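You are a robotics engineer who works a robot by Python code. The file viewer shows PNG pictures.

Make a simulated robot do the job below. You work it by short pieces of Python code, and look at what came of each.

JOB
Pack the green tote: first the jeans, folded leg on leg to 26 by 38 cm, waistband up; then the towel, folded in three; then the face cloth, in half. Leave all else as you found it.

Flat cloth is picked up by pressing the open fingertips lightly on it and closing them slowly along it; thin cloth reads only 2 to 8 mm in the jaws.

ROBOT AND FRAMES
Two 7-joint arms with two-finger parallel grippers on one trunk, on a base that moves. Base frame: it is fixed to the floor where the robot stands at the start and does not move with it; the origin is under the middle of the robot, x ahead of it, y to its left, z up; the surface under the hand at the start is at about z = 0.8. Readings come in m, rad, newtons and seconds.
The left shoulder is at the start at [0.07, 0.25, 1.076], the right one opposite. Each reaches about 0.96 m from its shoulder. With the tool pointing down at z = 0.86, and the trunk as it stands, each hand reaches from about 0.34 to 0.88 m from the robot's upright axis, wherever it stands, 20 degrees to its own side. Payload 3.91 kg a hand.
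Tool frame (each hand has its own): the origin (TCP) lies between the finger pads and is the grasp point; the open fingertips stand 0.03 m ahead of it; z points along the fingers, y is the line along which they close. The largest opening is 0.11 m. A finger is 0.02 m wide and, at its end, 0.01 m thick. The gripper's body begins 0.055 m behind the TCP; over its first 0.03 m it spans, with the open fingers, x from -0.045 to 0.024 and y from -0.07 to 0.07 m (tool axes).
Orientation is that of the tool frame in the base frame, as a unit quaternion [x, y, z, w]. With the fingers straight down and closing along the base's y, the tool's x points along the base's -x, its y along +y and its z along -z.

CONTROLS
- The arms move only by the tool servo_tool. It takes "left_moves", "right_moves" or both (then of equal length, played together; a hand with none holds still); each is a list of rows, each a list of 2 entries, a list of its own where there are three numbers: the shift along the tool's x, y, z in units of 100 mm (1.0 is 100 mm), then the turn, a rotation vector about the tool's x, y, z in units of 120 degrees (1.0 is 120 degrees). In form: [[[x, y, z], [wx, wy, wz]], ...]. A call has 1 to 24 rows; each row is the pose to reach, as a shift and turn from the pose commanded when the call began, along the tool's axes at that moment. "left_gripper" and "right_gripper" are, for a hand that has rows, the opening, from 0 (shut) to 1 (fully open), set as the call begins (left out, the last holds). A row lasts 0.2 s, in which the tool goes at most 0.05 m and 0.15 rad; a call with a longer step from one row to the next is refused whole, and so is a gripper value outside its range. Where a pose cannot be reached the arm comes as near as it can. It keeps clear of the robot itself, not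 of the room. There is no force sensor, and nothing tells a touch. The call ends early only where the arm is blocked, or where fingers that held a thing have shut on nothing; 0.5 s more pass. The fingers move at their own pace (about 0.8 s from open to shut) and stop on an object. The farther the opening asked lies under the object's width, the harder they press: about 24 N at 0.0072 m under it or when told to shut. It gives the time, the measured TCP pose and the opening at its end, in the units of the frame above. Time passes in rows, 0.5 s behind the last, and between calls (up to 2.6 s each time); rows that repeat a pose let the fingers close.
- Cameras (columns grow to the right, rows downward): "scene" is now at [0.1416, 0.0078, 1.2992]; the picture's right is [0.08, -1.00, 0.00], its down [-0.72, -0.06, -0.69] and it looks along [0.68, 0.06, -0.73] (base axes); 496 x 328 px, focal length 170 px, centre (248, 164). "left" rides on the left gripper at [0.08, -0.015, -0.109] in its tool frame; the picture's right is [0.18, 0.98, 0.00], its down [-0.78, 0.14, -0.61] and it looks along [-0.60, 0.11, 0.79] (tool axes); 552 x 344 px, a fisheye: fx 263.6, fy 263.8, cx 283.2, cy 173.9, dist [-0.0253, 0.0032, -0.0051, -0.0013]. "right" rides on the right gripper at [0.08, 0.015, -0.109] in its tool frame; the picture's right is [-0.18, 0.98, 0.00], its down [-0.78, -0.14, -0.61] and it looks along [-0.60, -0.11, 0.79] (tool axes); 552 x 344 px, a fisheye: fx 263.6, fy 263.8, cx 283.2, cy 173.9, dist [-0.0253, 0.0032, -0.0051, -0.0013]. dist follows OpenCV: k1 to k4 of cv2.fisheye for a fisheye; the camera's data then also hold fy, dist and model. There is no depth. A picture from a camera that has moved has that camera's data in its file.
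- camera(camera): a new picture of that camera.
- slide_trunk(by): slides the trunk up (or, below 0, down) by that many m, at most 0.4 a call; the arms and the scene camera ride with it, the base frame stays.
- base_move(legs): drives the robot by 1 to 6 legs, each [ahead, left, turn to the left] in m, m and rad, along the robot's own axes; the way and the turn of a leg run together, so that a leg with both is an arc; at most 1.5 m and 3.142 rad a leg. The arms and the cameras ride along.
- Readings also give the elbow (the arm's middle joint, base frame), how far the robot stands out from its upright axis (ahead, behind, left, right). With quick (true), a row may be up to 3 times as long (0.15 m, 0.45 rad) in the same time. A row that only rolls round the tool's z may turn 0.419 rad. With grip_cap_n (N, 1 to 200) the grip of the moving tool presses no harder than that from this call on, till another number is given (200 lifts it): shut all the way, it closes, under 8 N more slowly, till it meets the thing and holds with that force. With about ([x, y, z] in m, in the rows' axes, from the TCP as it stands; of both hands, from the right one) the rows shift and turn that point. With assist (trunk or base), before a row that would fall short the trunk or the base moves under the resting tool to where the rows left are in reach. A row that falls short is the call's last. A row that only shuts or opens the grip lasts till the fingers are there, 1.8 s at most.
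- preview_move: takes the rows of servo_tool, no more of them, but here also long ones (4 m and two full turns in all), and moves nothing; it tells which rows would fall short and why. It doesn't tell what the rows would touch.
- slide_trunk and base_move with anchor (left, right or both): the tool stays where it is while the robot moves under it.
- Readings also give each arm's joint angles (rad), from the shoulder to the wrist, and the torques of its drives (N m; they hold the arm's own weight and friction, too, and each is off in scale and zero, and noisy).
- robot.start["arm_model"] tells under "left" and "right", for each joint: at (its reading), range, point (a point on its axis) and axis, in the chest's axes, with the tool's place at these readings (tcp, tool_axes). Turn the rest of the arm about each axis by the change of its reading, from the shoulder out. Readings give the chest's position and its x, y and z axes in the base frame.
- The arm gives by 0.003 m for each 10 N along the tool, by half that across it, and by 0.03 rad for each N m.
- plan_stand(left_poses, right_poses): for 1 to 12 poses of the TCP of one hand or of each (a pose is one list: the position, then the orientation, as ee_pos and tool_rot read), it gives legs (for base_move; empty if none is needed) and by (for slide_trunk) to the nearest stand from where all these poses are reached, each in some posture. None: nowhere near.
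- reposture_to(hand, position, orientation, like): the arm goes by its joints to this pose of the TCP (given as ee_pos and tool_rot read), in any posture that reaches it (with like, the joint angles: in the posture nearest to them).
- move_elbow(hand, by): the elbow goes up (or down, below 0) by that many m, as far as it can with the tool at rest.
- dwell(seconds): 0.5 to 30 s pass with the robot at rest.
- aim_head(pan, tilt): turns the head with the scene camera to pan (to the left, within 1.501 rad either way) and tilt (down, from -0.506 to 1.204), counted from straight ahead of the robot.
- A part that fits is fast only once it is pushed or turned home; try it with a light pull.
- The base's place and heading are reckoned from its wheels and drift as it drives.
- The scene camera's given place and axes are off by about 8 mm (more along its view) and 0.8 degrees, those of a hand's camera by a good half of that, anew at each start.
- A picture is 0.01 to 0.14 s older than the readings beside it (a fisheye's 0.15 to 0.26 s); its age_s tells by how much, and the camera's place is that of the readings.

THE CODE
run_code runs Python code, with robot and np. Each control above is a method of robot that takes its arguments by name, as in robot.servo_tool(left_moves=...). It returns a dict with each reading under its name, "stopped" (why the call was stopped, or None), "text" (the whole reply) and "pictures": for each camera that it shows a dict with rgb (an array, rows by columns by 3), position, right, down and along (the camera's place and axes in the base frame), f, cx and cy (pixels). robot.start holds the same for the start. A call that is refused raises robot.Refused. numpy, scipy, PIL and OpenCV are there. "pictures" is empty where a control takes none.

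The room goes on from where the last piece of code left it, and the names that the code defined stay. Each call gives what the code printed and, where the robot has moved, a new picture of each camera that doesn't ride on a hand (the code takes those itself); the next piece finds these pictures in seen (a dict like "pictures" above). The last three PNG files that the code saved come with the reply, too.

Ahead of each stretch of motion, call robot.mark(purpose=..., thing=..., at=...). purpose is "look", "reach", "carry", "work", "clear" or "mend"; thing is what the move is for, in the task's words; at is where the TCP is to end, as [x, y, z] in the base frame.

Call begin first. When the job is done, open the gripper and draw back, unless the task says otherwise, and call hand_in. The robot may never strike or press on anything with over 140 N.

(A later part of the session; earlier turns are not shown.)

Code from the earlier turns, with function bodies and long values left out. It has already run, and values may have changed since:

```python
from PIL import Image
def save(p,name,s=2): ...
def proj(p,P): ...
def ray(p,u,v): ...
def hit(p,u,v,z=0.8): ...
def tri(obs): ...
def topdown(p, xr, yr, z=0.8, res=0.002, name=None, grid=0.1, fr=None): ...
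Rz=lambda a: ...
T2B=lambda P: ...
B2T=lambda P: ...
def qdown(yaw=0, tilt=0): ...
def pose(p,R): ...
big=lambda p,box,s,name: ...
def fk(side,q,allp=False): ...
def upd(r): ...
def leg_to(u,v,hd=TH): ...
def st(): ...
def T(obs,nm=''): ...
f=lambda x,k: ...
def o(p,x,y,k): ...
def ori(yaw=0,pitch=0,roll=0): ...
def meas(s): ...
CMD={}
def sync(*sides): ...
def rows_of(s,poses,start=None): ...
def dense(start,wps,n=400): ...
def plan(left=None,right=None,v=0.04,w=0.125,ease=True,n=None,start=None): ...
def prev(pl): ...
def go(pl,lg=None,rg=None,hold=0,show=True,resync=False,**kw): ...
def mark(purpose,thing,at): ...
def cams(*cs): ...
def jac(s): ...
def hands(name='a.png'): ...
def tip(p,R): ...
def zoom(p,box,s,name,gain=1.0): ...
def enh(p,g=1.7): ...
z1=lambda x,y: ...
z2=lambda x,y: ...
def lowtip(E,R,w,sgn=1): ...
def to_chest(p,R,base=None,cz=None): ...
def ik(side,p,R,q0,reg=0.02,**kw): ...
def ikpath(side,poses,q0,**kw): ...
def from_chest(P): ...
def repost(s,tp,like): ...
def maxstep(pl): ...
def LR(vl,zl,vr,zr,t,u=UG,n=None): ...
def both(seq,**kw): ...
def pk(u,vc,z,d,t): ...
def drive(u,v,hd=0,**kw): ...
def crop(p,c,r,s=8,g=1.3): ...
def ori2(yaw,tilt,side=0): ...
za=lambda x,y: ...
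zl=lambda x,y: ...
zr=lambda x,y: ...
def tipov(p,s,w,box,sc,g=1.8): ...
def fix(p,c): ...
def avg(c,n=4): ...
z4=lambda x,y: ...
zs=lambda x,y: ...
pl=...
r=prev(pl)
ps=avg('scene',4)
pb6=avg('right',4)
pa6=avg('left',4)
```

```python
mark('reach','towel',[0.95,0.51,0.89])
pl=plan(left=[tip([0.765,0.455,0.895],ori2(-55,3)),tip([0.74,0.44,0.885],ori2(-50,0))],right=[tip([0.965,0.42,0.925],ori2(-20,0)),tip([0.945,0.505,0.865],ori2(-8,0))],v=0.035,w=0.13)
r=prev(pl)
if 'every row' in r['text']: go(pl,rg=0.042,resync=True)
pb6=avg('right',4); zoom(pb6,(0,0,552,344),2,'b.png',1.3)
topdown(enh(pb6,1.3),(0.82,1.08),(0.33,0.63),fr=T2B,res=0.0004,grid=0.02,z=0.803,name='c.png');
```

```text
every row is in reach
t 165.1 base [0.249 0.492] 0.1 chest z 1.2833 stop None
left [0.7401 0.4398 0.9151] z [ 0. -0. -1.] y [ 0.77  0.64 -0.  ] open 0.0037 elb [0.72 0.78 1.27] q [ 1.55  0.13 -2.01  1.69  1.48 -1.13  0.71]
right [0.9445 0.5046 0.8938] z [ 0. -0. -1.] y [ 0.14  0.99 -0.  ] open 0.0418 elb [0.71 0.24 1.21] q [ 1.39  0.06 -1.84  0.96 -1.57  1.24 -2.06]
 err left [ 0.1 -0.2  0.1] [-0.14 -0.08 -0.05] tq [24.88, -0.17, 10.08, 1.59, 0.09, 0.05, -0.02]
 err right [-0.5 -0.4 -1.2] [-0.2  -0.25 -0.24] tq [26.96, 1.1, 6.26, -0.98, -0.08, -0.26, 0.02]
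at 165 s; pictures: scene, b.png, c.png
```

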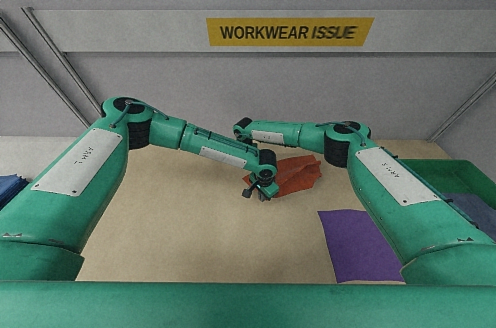

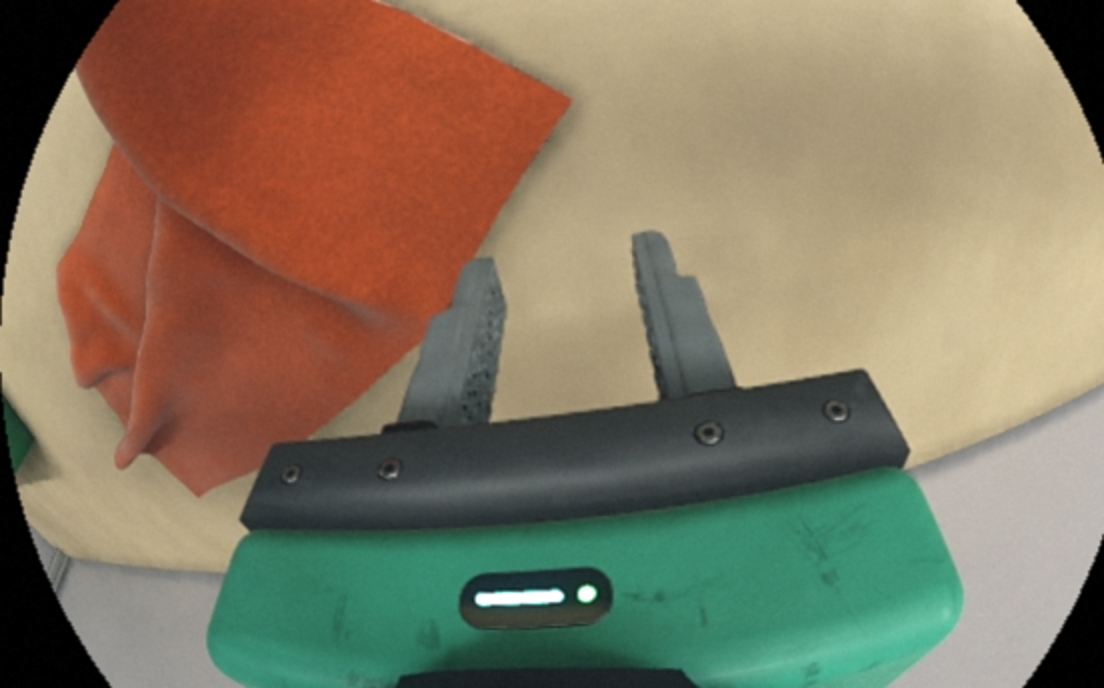

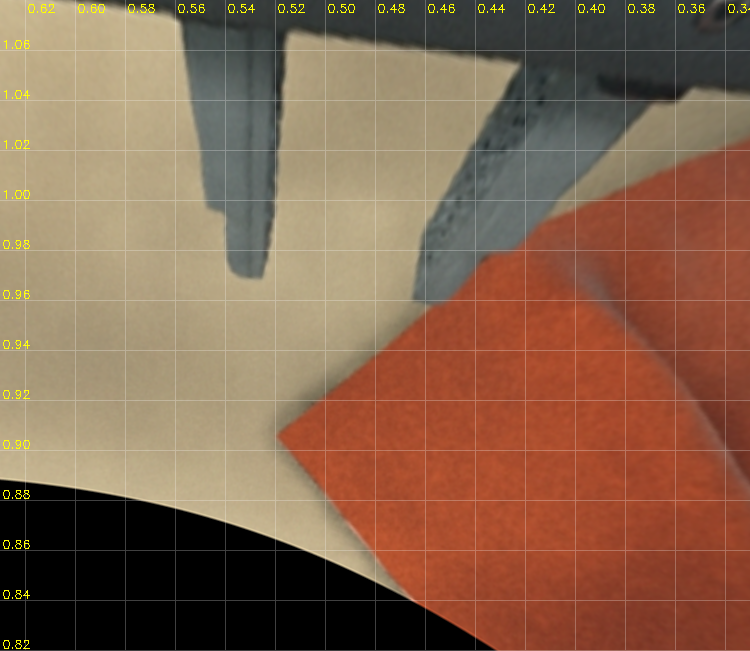

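```python
mark('reach','towel',[0.904,0.502,0.83])
pl=plan(left=[tip([0.74,0.44,0.883],ori(-50,10)),tip([0.74,0.44,0.882],ori(-50,14))],right=[tip([0.908,0.503,0.83],ori2(-10,0)),tip([0.904,0.503,0.7975],ori2(-10,0))],v=0.025,w=0.13)
r=prev(pl)
if 'every row' in r['text']:
    go(pl)
    q1=avg('right',1)
    mark('work','towel',[0.902,0.487,0.83])
    go(plan(right=[tip([0.902,0.488,0.7975],ori2(-10,0))],n=3,ease=False),rg=0,hold=2,grip_cap_n=25)
    q2=avg('right',1)
    Image.fromarray(np.hstack([q1['rgb'],q2['rgb']])).resize((1656,516),Image.LANCZOS).save('a.png')
```

```text
every row is in reach
t 166.6 base [0.249 0.492] 0.1 chest z 1.2797 stop None
left [0.7322 0.4402 0.9103] z [ 0.24  0.   -0.97] y [0.74 0.64 0.19] open 0.0037 elb [0.72 0.76 1.28] q [ 1.61  0.08 -2.11  1.82  1.19 -1.11  1.  ]
right [0.9048 0.5037 0.8305] z [-0. -0. -1.] y [ 0.17  0.99 -0.  ] open 0.0418 elb [0.71 0.23 1.18] q [ 1.32  0.08 -1.9   1.04 -1.62  1.15 -1.96]
 err left [-0.5  0.2 -0.8] [ 0.19  0.04 -0.05] tq [24.29, -0.15, 9.03, 1.92, -0.08, -0.01, -0.01]
 err right [0.8 0.7 3. ] [-0.25  0.21  0.34] tq [23.13, 0.45, 4.26, -1.17, -0.19, -0.32, -0.09]
t 167.6 base [0.249 0.492] 0.1 chest z 1.2796 stop None
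left [0.7321 0.4404 0.9103] z [ 0.24  0.   -0.97] y [0.74 0.64 0.19] open 0.0037 elb [0.72 0.76 1.28] q [ 1.61  0.08 -2.11  1.82  1.2  -1.11  1.  ]
right [0.9024 0.4888 0.8305] z [-0. -0. -1.] y [ 0.17  0.99 -0.  ] open 0.0031 elb [0.71 0.21 1.18] q [ 1.33  0.12 -1.9   1.08 -1.62  1.14 -1.95]
 err right [0.4 0.8 3. ] [-0.02  0.23  0.34] tq [20.75, 1.44, 3.81, -1.3, -0.24, 0.05, -0.11]
at 168 s; pictures: scene, a.png
```

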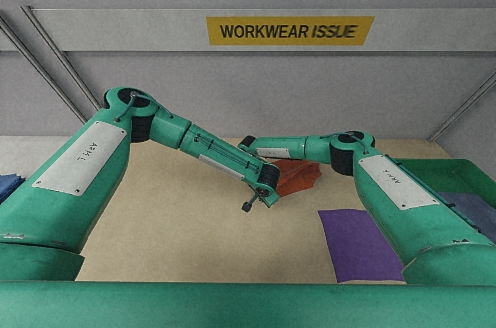

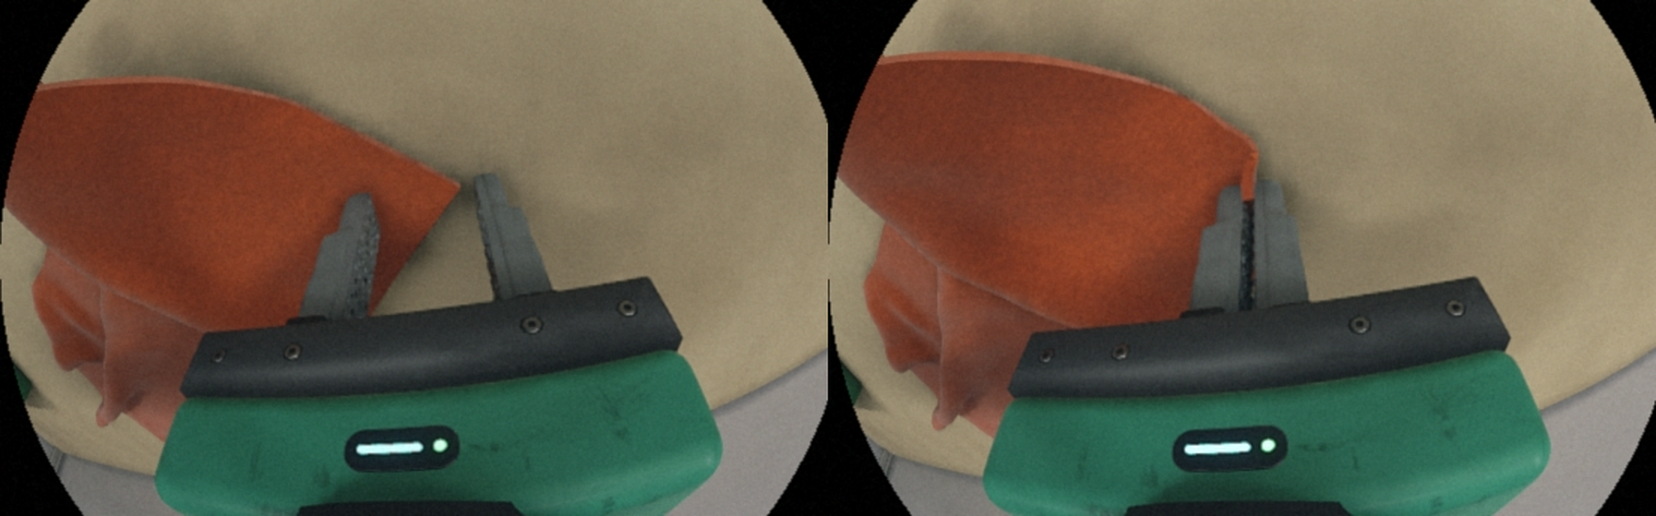

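```python
mark('work','towel',[0.925,0.39,1.326])
Lw=[tip([0.735,0.47,0.97],ori(-58,14)),tip([0.78,0.56,1.10],ori(-72,18)),tip([0.87,0.61,1.22],ori(-85,25)),tip([0.94,0.615,1.30],ori(-90,30))]
Rw=[tip([0.92,0.46,0.93],ori(-30,3)),tip([0.935,0.415,1.08],ori(-58,12)),tip([0.94,0.395,1.21],ori(-80,23)),tip([0.94,0.39,1.30],ori(-90,30))]
pl=plan(left=Lw,right=Rw,v=0.035,w=0.13); maxstep(pl)
r=prev(pl)
if 'every row' in r['text']: go(pl,resync=True)
ps=avg('scene',4); zoom(ps,(150,0,400,220),5,'a.png',1.3); Pq=hands('b.png')
```

```text
left 18 0.0333 0.056
right 18 0.0333 0.106
every row is in reach
t 172.2 base [0.249 0.492] 0.1 chest z 1.2811 stop None
left [0.9248 0.6147 1.3252] z [ 0.5   0.01 -0.87] y [0.87 0.   0.5 ] open 0.0037 elb [0.61 0.92 1.48] q [ 2.18  0.51 -1.88  1.61  1.64 -1.31 -0.49]
right [0.9271 0.3896 1.3252] z [ 0.5   0.   -0.87] y [0.87 0.01 0.5 ] open 0.0027 elb [0.65 0.07 1.44] q [ 2.04  0.49 -1.67  1.59 -1.63  1.44 -0.47]
 err left [-0.2 -0.3 -0.8] [0.24 0.09 0.17] tq [24.89, -3.2, 10.27, -4.47, -0.65, 0.12, 0.0]
 err right [ 2.1 -0.4 -0.8] [-0.11  0.13  0.51] tq [22.01, 1.4, 7.3, -4.19, -0.76, -0.46, 0.07]
at 173 s; pictures: scene, a.png, b.png
```

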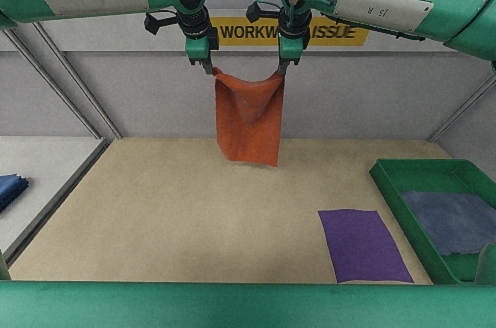

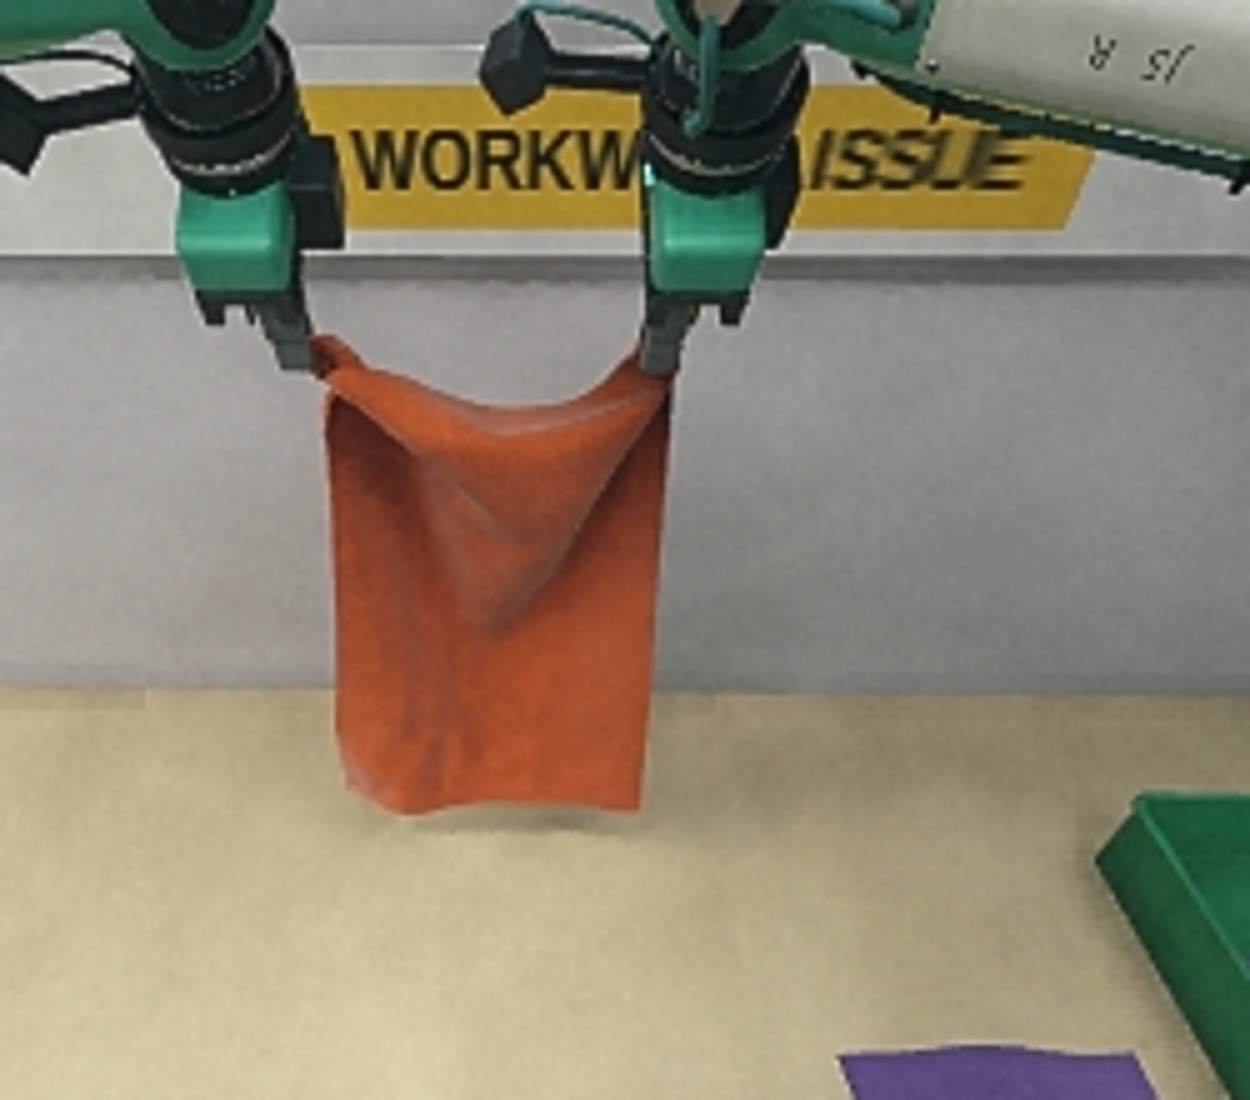

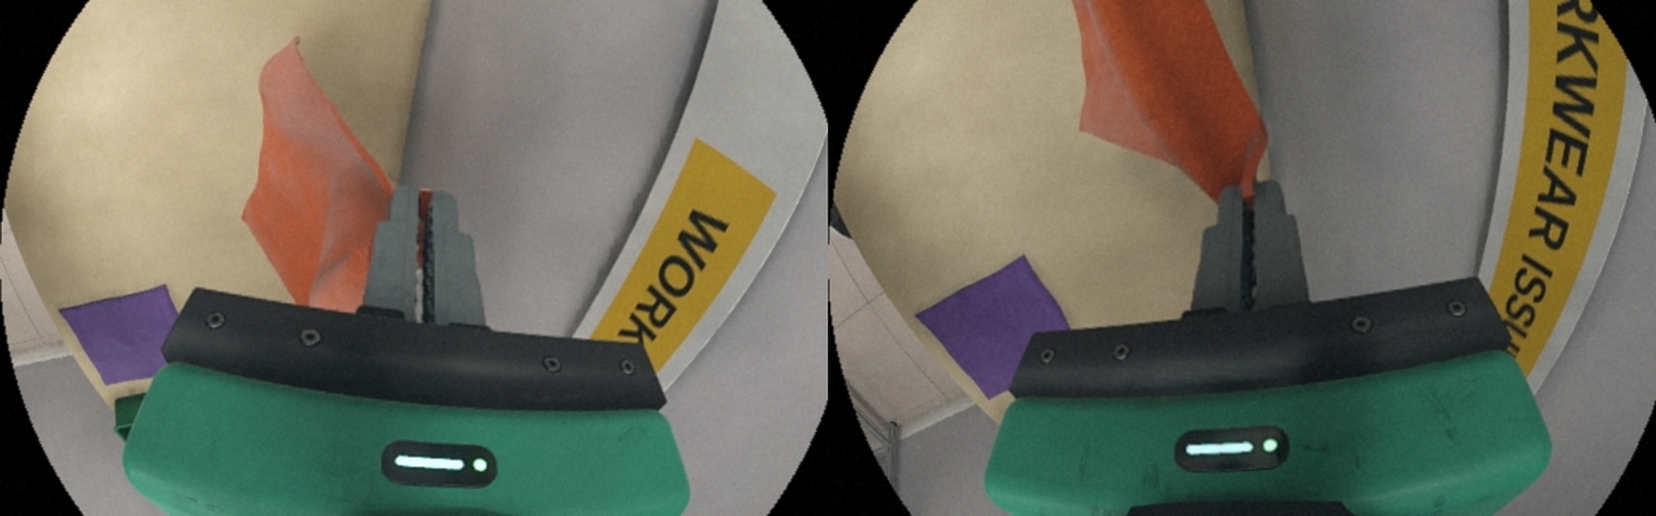

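```python
pa7=avg('left',4); pb7=avg('right',4)
zs=lambda x,y:(ps,150+f(x,5),f(y,5))
a=T([zs(641,810),o(pa7,243,219,1.5),o(pb7,1080-828,131,1.5)],'bottom right')
b=T([zs(345,785),o(pa7,297,38,1.5)],'bottom left')
c=T([zs(410,815),o(pa7,262,72,1.5)],'bulge')
print(np.linalg.norm(a-c),np.linalg.norm(b-c))
zoom(pa7,(140,10,290,170),7,'a.png',1.2)
```

```text
bottom right [0.906  0.3648 0.9165] [array([-2.2,  1.7]), array([0.1, 5.5]), array([ 2.8, -1.5])]
bottom left [0.983  0.6347 0.8824] [array([ 0.9, -0.5]), array([-1. , -2.1])]
bulge [0.9452 0.5769 0.8725] [array([-1. ,  0.5]), array([1.1, 2.3])]
0.22009748935133072 0.06977296593026376
at 176 s; pictures: a.png
```

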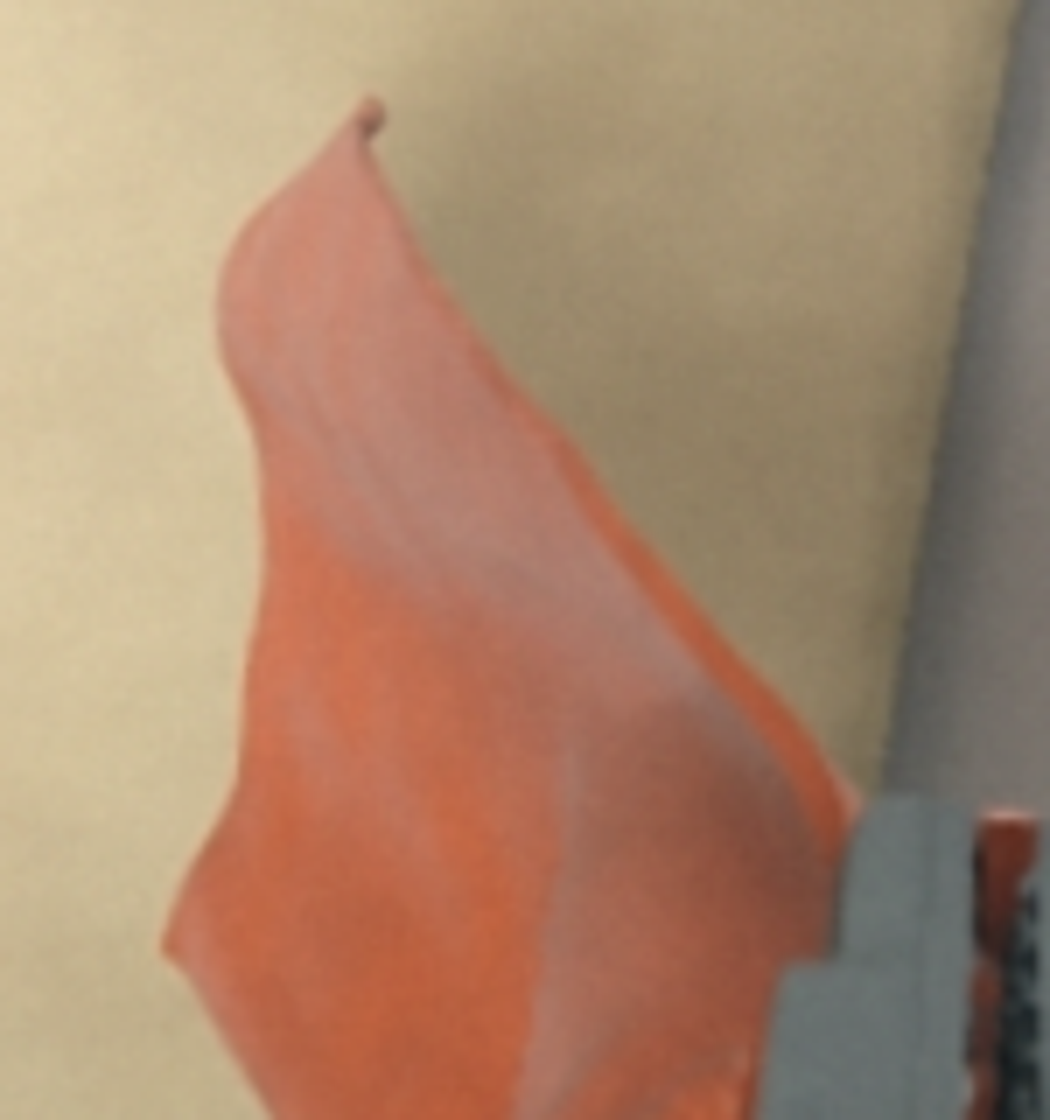

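```python
VC=0.50
def tw(u,z,d,p,vc=None,yl=-90,yr=-90):
    vc=VC if vc is None else vc
    return tip([u,vc+d/2,z],ori(yl,p)),tip([u,vc-d/2,z],ori(yr,p))
mark('work','towel',[1.05,0.37,1.31])
pl=both([tw(1.0,1.295,0.25,30),tw(1.07,1.285,0.26,30)],v=0.025)
r=prev(pl)
if 'every row' in r['text']: go(pl)
ps=avg('scene',2); zoom(ps,(170,30,330,190),7,'a.png',1.3); Pq=hands('b.png')
```

```text
every row is in reach
t 177.7 base [0.249 0.492] 0.1 chest z 1.2812 stop None
left [1.0539 0.6295 1.3115] z [ 0.5  -0.01 -0.87] y [ 0.87 -0.    0.5 ] open 0.0037 elb [0.66 0.86 1.45] q [ 2.03  0.35 -1.87  1.13  1.66 -1.24 -0.8 ]
right [1.0548 0.3691 1.3106] z [ 0.5   0.   -0.87] y [ 0.87 -0.01  0.5 ] open 0.0027 elb [0.68 0.13 1.41] q [ 1.93  0.34 -1.67  1.12 -1.65  1.36 -0.77]
 err left [-1.1 -0.5  0.5] [-0.22 -0.09 -0.21] tq [29.62, -0.74, 8.91, -4.67, -0.56, 0.29, -0.16]
 err right [-0.2 -0.9 -0.4] [ 0.33  0.01 -0.4 ] tq [25.97, 1.49, 6.49, -4.15, -0.67, -0.58, -0.01]
at 178 s; pictures: scene, a.png, b.png
```

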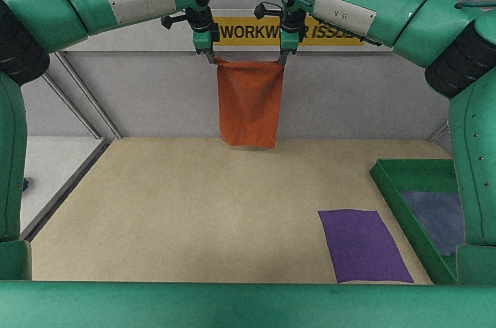

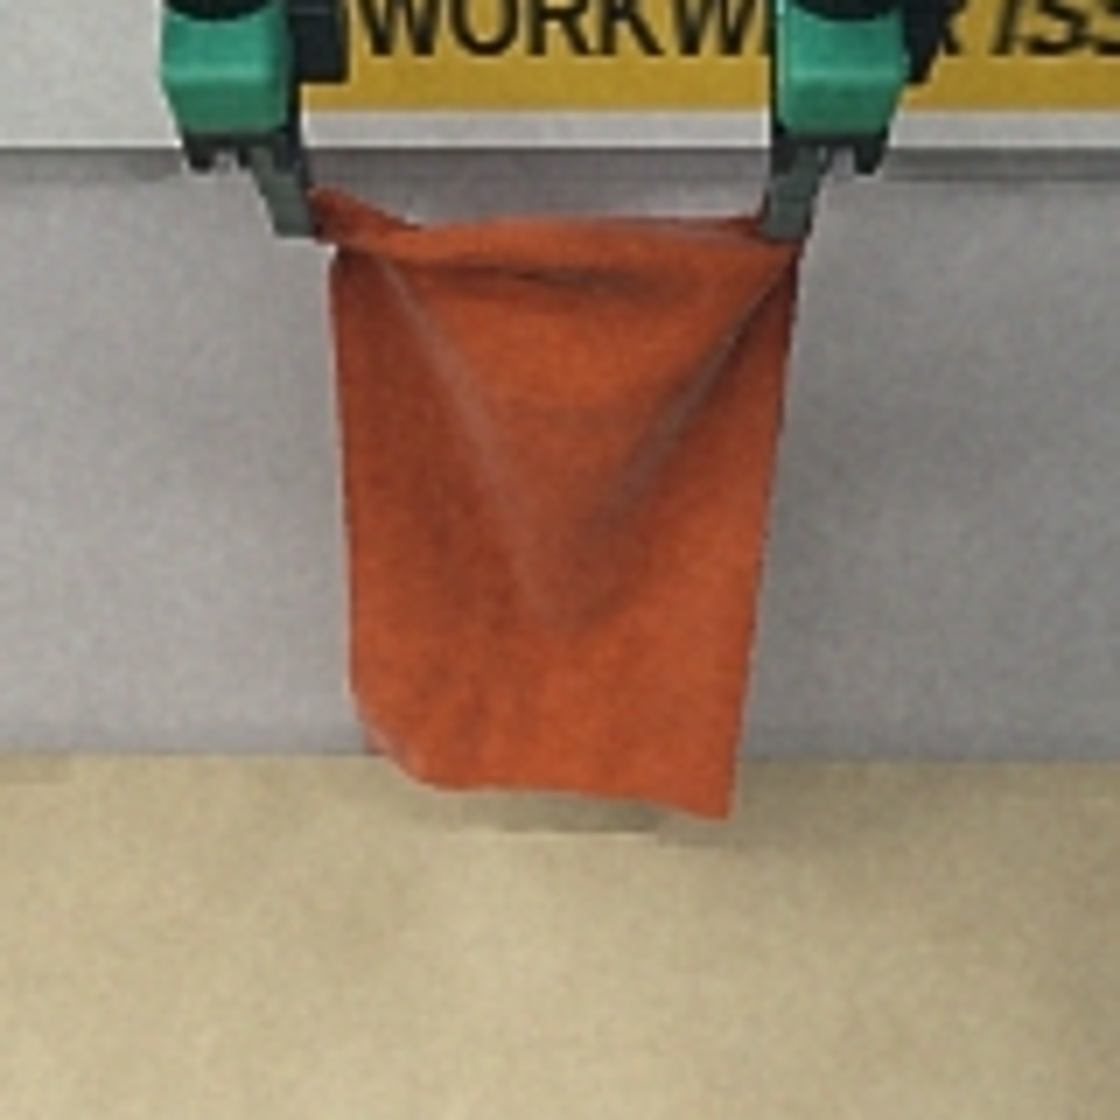

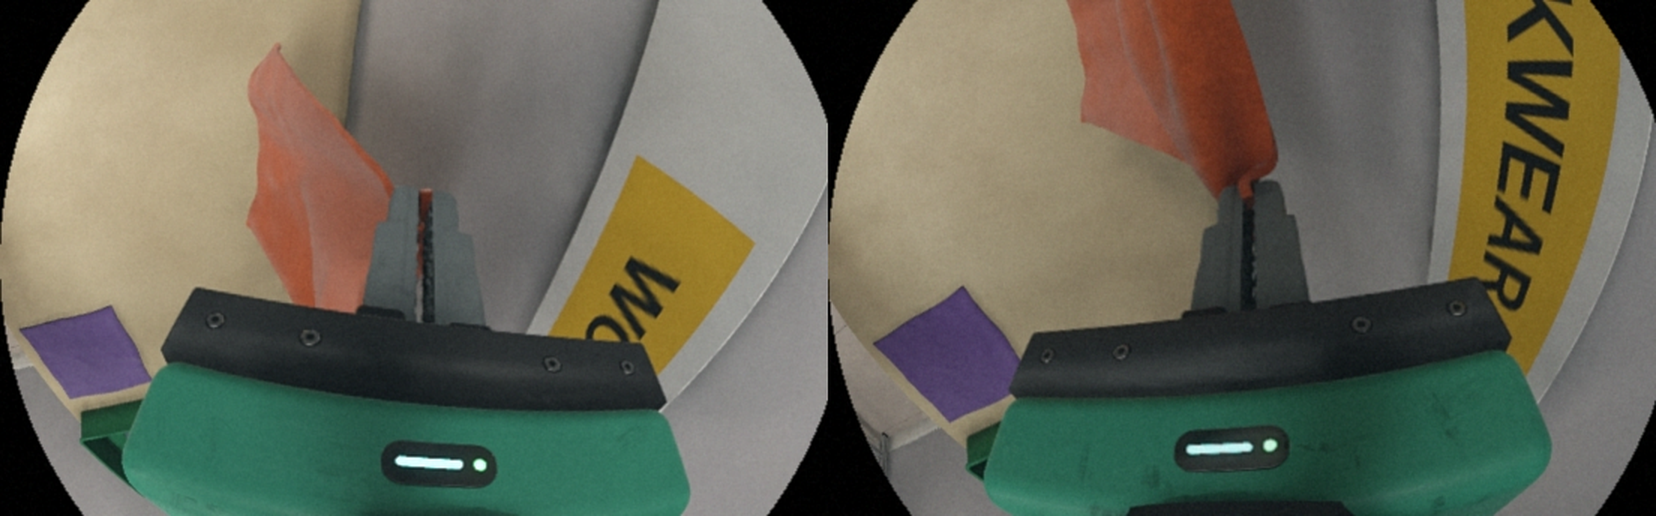

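```python
mark('work','towel',[0.59,0.37,0.915])
pl=both([tw(1.03,1.24,0.258,30),tw(0.93,1.165,0.258,30),tw(0.78,1.035,0.258,30),tw(0.61,0.89,0.258,30)],v=0.04)
r=prev(pl)
if 'every row' in r['text']: go(pl)
ps=avg('scene',4); save(ps,'a.png',3); Pq=hands('b.png')
topdown(enh(ps,1.3),(0.5,1.15),(0.15,0.85),fr=T2B,res=0.0007,grid=0.05,z=0.803,name='c.png');
```

```text
every row is in reach
t 182.3 base [0.249 0.492] 0.1 chest z 1.2815 stop None
left [0.5952 0.6279 0.9154] z [ 0.5  -0.   -0.87] y [0.87 0.   0.5 ] open 0.0037 elb [0.66 0.94 1.2 ] q [ 1.38  0.56 -2.24  2.48  0.38 -1.55  0.59]
right [0.5946 0.3738 0.9171] z [ 0.5   0.   -0.87] y [ 0.87 -0.01  0.5 ] open 0.0027 elb [0.67 0.07 1.19] q [ 1.36  0.5  -2.19  2.46 -2.71  1.6   0.62]
 err left [ 0.2 -1.1 -0.6] [-0.26 -0.09 -0.06] tq [18.5, 0.76, 5.11, 8.38, -0.35, -0.15, -0.11]
 err right [-0.4  2.8  1.1] [ 0.27  0.18 -0.31] tq [15.8, 2.69, 3.62, 3.9, -0.48, 0.17, 0.04]
at 183 s; pictures: scene, a.png, b.png, c.png
```

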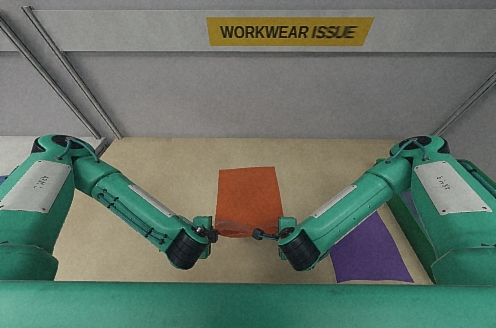

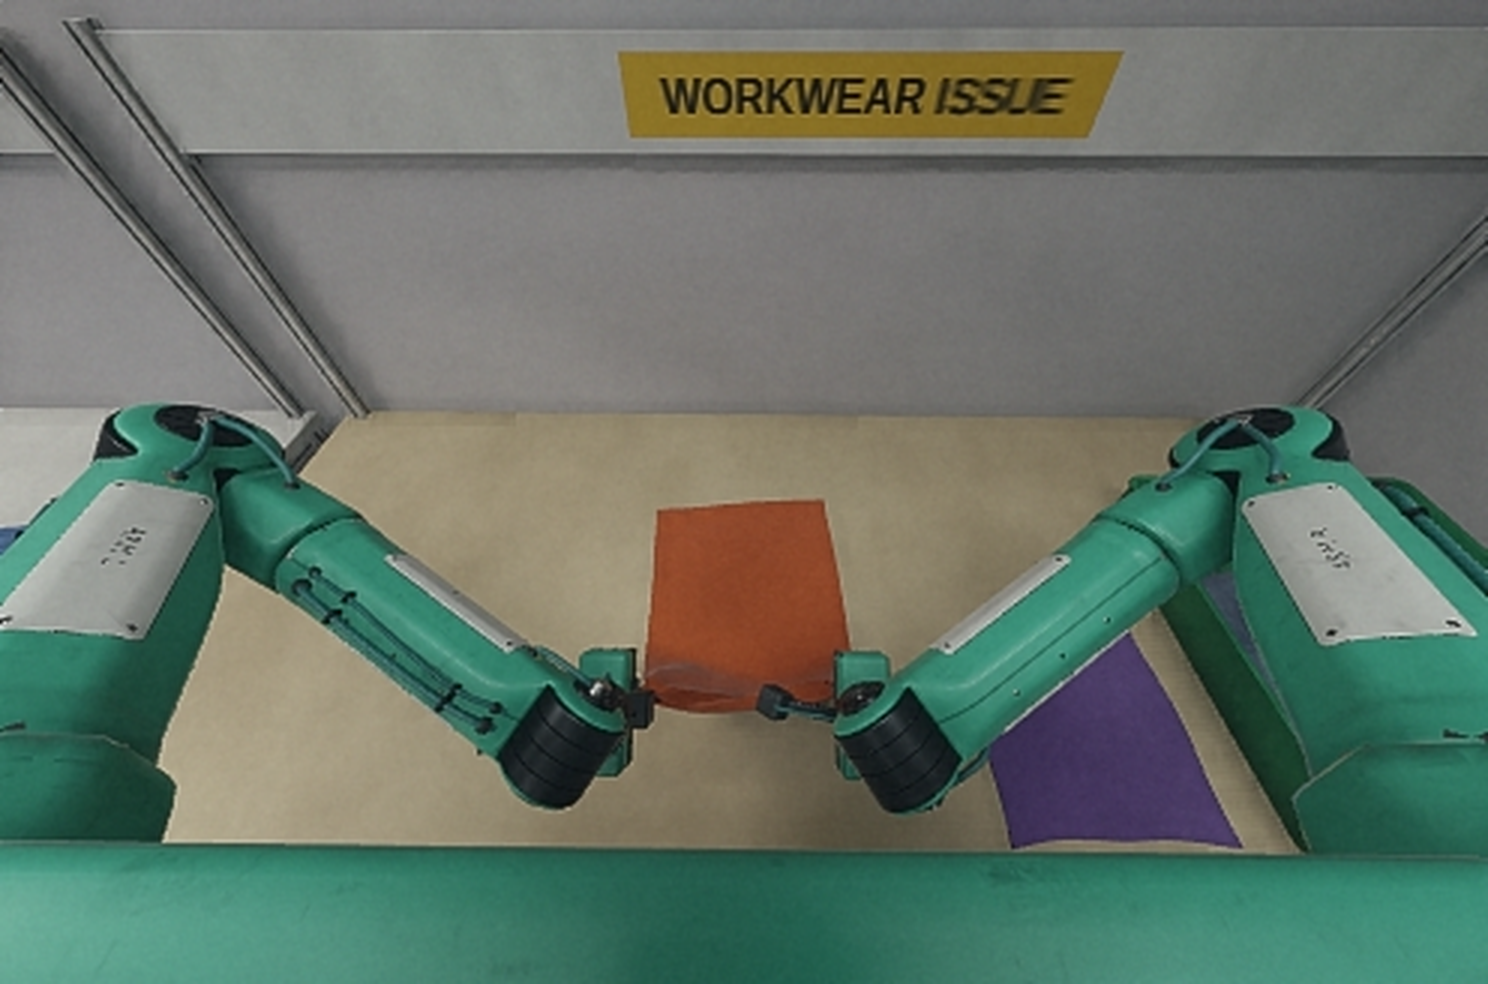

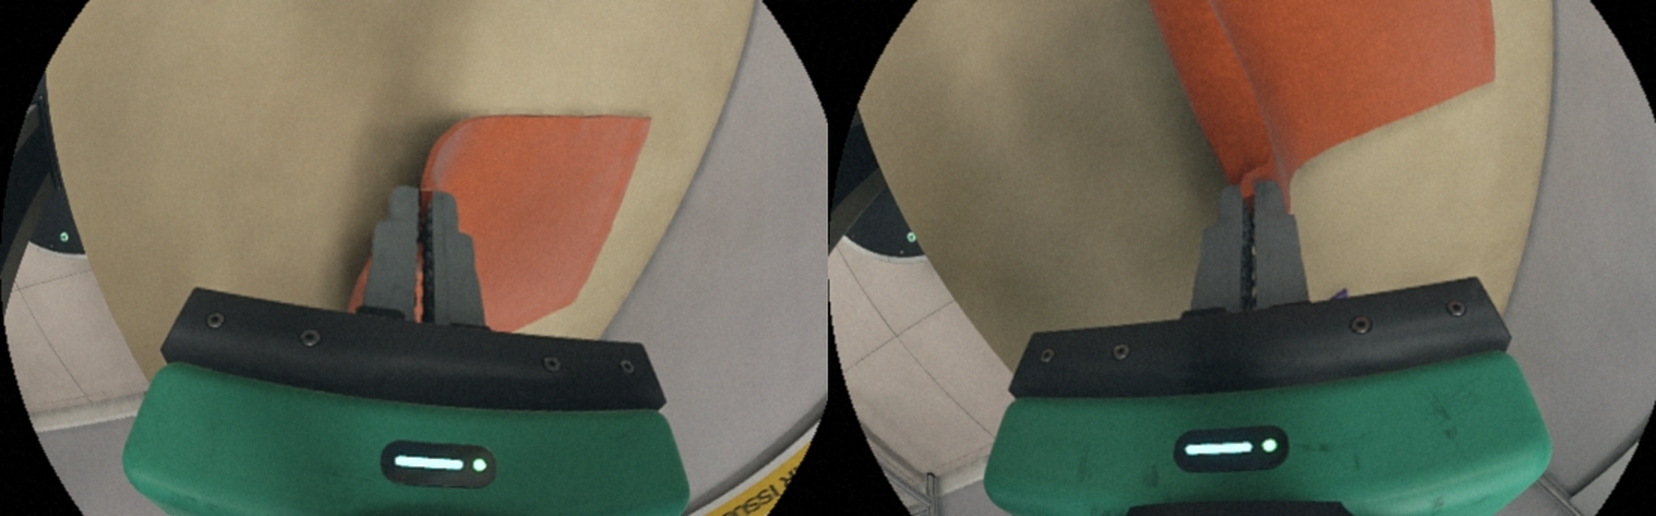

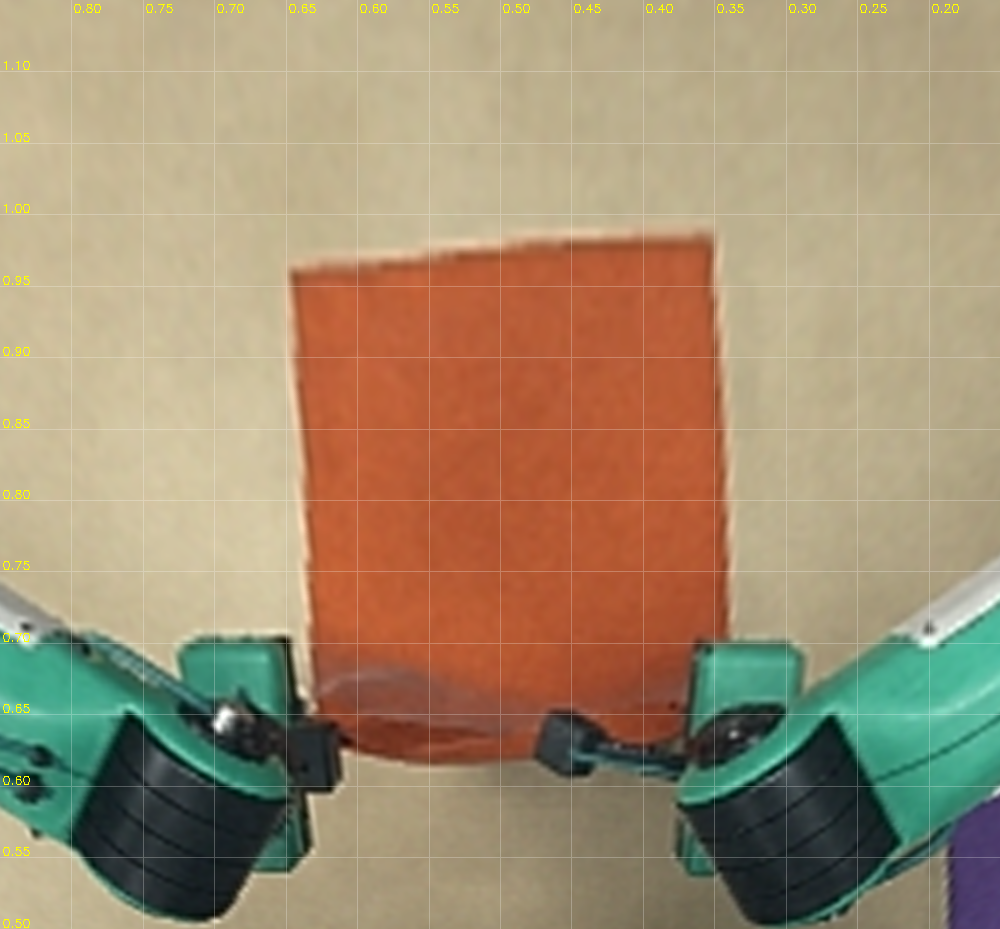

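```python
mark('work','towel',[0.535,0.37,0.84])
pl=plan(left=[tip([0.555,0.624,0.84],ori(-90,32)),tip([0.522,0.62,0.816],ori(-90,34))],right=[tip([0.575,0.368,0.84],ori(-90,32)),tip([0.552,0.366,0.816],ori(-90,34))],v=0.025)
r=prev(pl)
if 'every row' in r['text']:
    go(pl)
    mark('clear','towel',[0.56,0.33,0.93])
    pl=plan(left=[tip([0.505,0.635,0.845],ori(-90,28)),tip([0.53,0.665,0.90],ori(-90,12))],right=[tip([0.535,0.355,0.845],ori(-90,28)),tip([0.56,0.325,0.90],ori(-90,12))],v=0.025)
    pl={s:[CMD[s]]+p for s,p in pl.items()}
    r=prev(pl)
    if 'every row' in r['text']: go(pl,lg=0.028,rg=0.028,resync=True)
ps=avg('scene',4); Pq=hands('b.png')
topdown(enh(ps,1.3),(0.45,1.1),(0.15,0.85),fr=T2B,res=0.0007,grid=0.05,z=0.803,name='c.png');
```

```text
right hand would fall short: row 6 (row 6: joint 3, 5 at its end (1 is at the shoulder); short by 0.007 m and 0.017 rad; another posture of the arm reaches the last pose; with assist the robot looks for a place from which the rows are in reach)
at 183 s; pictures: scene, b.png, c.png
```

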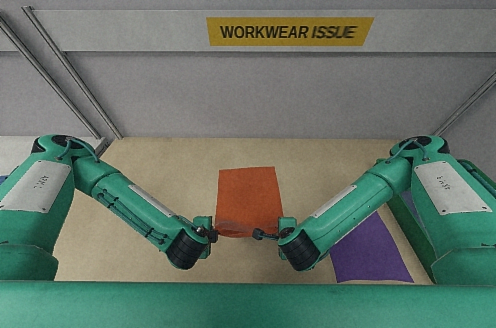

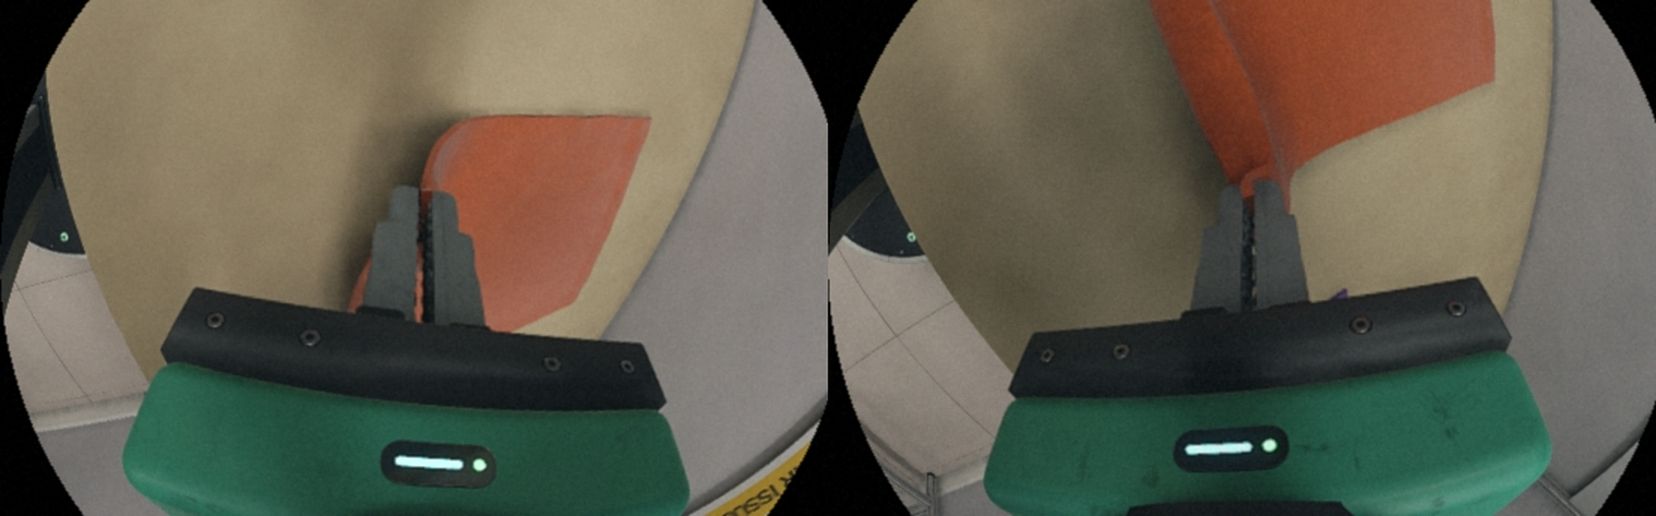

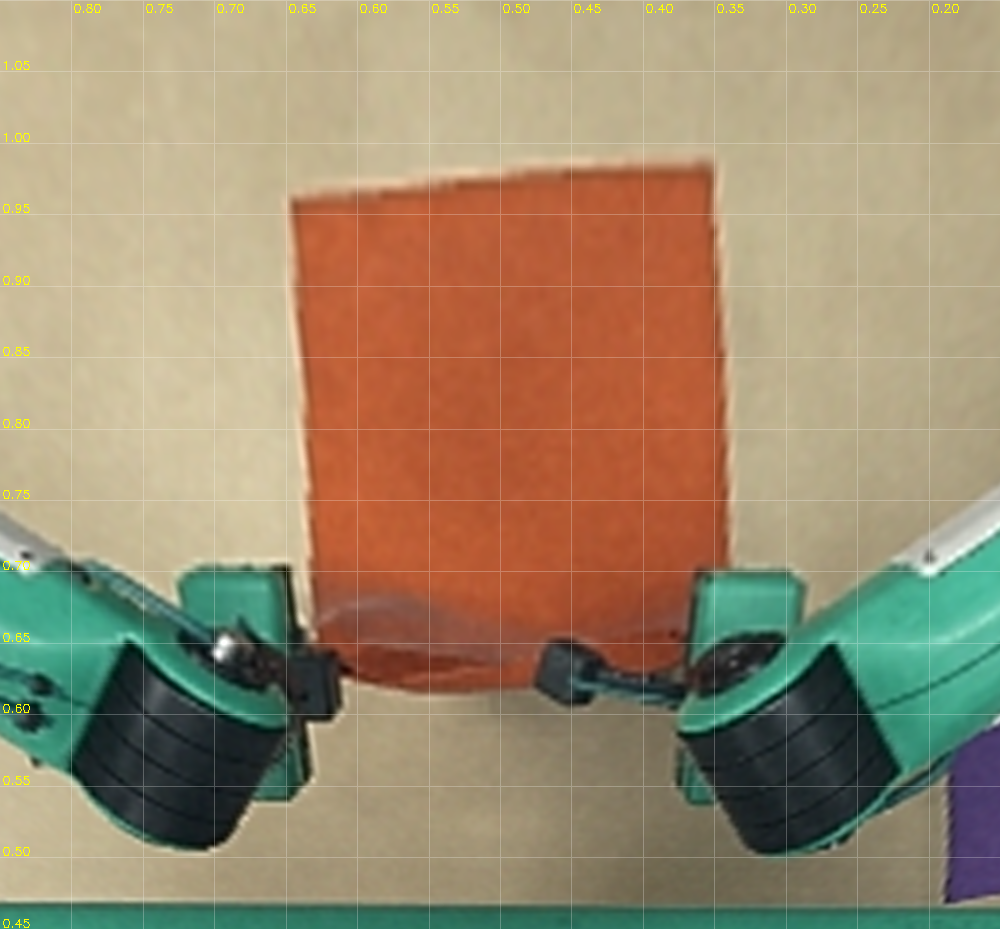

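```python
pl=plan(left=[tip([0.555,0.624,0.84],ori(-90,26)),tip([0.524,0.62,0.815],ori(-90,22))],right=[tip([0.575,0.368,0.84],ori(-90,26)),tip([0.554,0.366,0.815],ori(-90,22))],v=0.025)
r=prev(pl)
if 'every row' in r['text']:
    go(pl)
    mark('clear','towel',[0.56,0.33,0.93])
    pl=plan(left=[tip([0.508,0.635,0.845],ori(-90,15)),tip([0.54,0.665,0.90],ori(-90,4))],right=[tip([0.538,0.355,0.845],ori(-90,15)),tip([0.57,0.325,0.90],ori(-90,4))],v=0.025)
    pl={s:[CMD[s]]+p for s,p in pl.items()}
    r=prev(pl)
    if 'every row' in r['text']: go(pl,lg=0.03,rg=0.03,resync=True)
ps=avg('scene',4); Pq=hands('b.png')
topdown(enh(ps,1.3),(0.45,1.1),(0.15,0.85),fr=T2B,res=0.0007,grid=0.05,z=0.803,name='c.png');
```

```text
every row is in reach
t 184.3 base [0.249 0.492] 0.1 chest z 1.2816 stop None
left [0.5127 0.6195 0.8423] z [ 0.38 -0.01 -0.93] y [0.93 0.   0.38] open 0.0037 elb [0.62 0.93 1.11] q [ 1.08  0.53 -2.25  2.42  0.25 -1.6   0.6 ]
right [0.5421 0.3687 0.8441] z [ 0.38 -0.   -0.93] y [ 0.93 -0.    0.38] open 0.0027 elb [0.65 0.07 1.14] q [ 1.2   0.48 -2.28  2.38 -2.79  1.52  0.65]
 err left [-0.  -0.5 -0.5] [-0.38 -0.27 -0.  ] tq [15.61, 1.11, 4.09, 10.04, -0.24, -0.14, -0.08]
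 err right [-0.7  2.7  1.3] [-0.04 -0.21 -0.1 ] tq [14.01, 2.6, 3.14, 5.95, -0.5, 0.18, 0.11]
left hand would fall short: row 4, 5, 6, 7 (row 4: joint 4 at its end (1 is at the shoulder); short by 0.017 m and 0.052 rad; the last pose is in reach with the trunk moved by 0.05 m; with assist the robot looks for a place from which the rows are in reach)
at 184 s; pictures: scene, b.png, c.png
```

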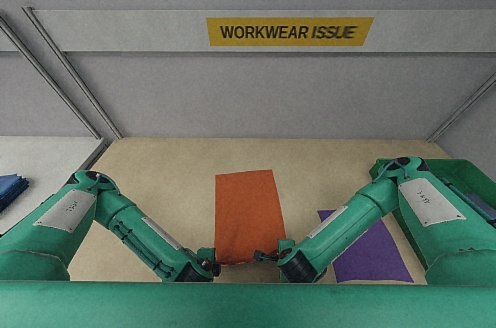

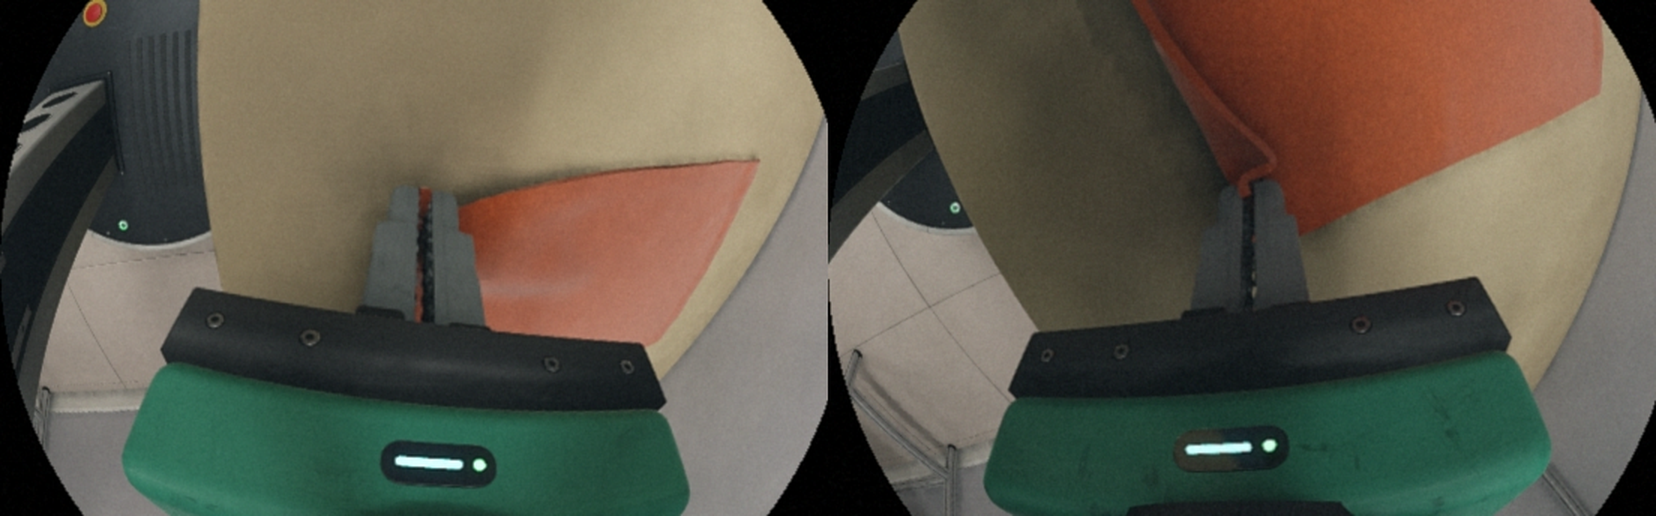

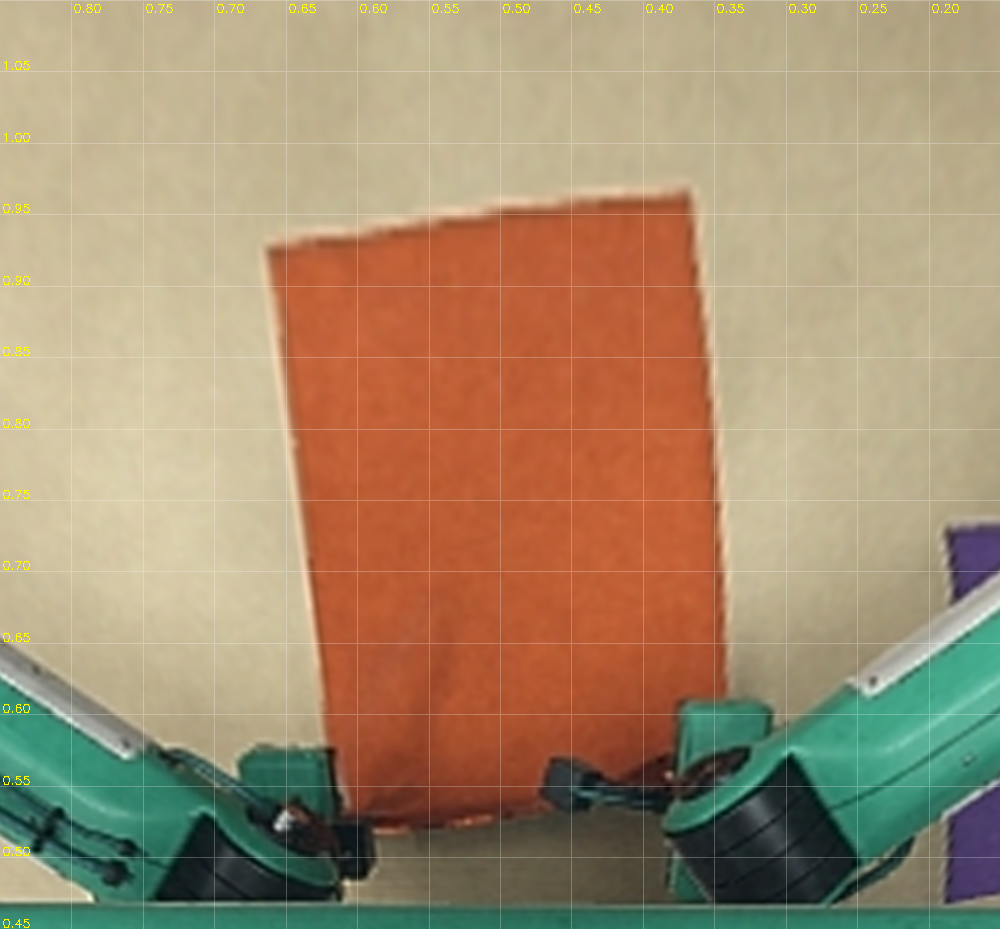

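```python
mark('clear','towel',[0.62,0.32,0.93])
pl=plan(left=[tip([0.518,0.645,0.832],ori(-90,8)),tip([0.59,0.68,0.895],ori(-88,0))],right=[tip([0.546,0.345,0.835],ori(-90,10)),tip([0.62,0.315,0.895],ori(-88,0))],v=0.03)
pl={s:[CMD[s]]+p for s,p in pl.items()}
r=prev(pl)
if 'every row' in r['text']: go(pl,lg=0.034,rg=0.034,resync=True)
ps=avg('scene',4); Pq=hands('b.png')
topdown(enh(ps,1.3),(0.45,1.1),(0.15,0.85),fr=T2B,res=0.0007,grid=0.05,z=0.803,name='c.png');
```

```text
every row is in reach
t 186.8 base [0.249 0.492] 0.1 chest z 1.2814 stop None
left [0.59   0.68   0.9247] z [-0. -0. -1.] y [ 1.    0.04 -0.  ] open 0.0337 elb [0.6  1.03 1.25] q [ 1.5   0.84 -2.1   2.39  1.09 -1.22  0.12]
right [0.6191 0.3176 0.9264] z [-0.  0. -1.] y [ 1.    0.03 -0.  ] open 0.0337 elb [ 0.63 -0.02  1.28] q [ 1.6   0.74 -2.17  2.32 -1.98  1.14  0.06]
 err left [ 0.   0.  -0.3] [-0.28  0.19  0.02] tq [18.16, -0.29, 7.09, 6.74, 0.14, -0.02, 0.01]
 err right [-0.9  2.6  1.4] [ 0.16  0.03 -0.23] tq [15.99, 1.46, 5.03, 2.03, -0.26, -0.24, 0.06]
at 187 s; pictures: scene, b.png, c.png
```

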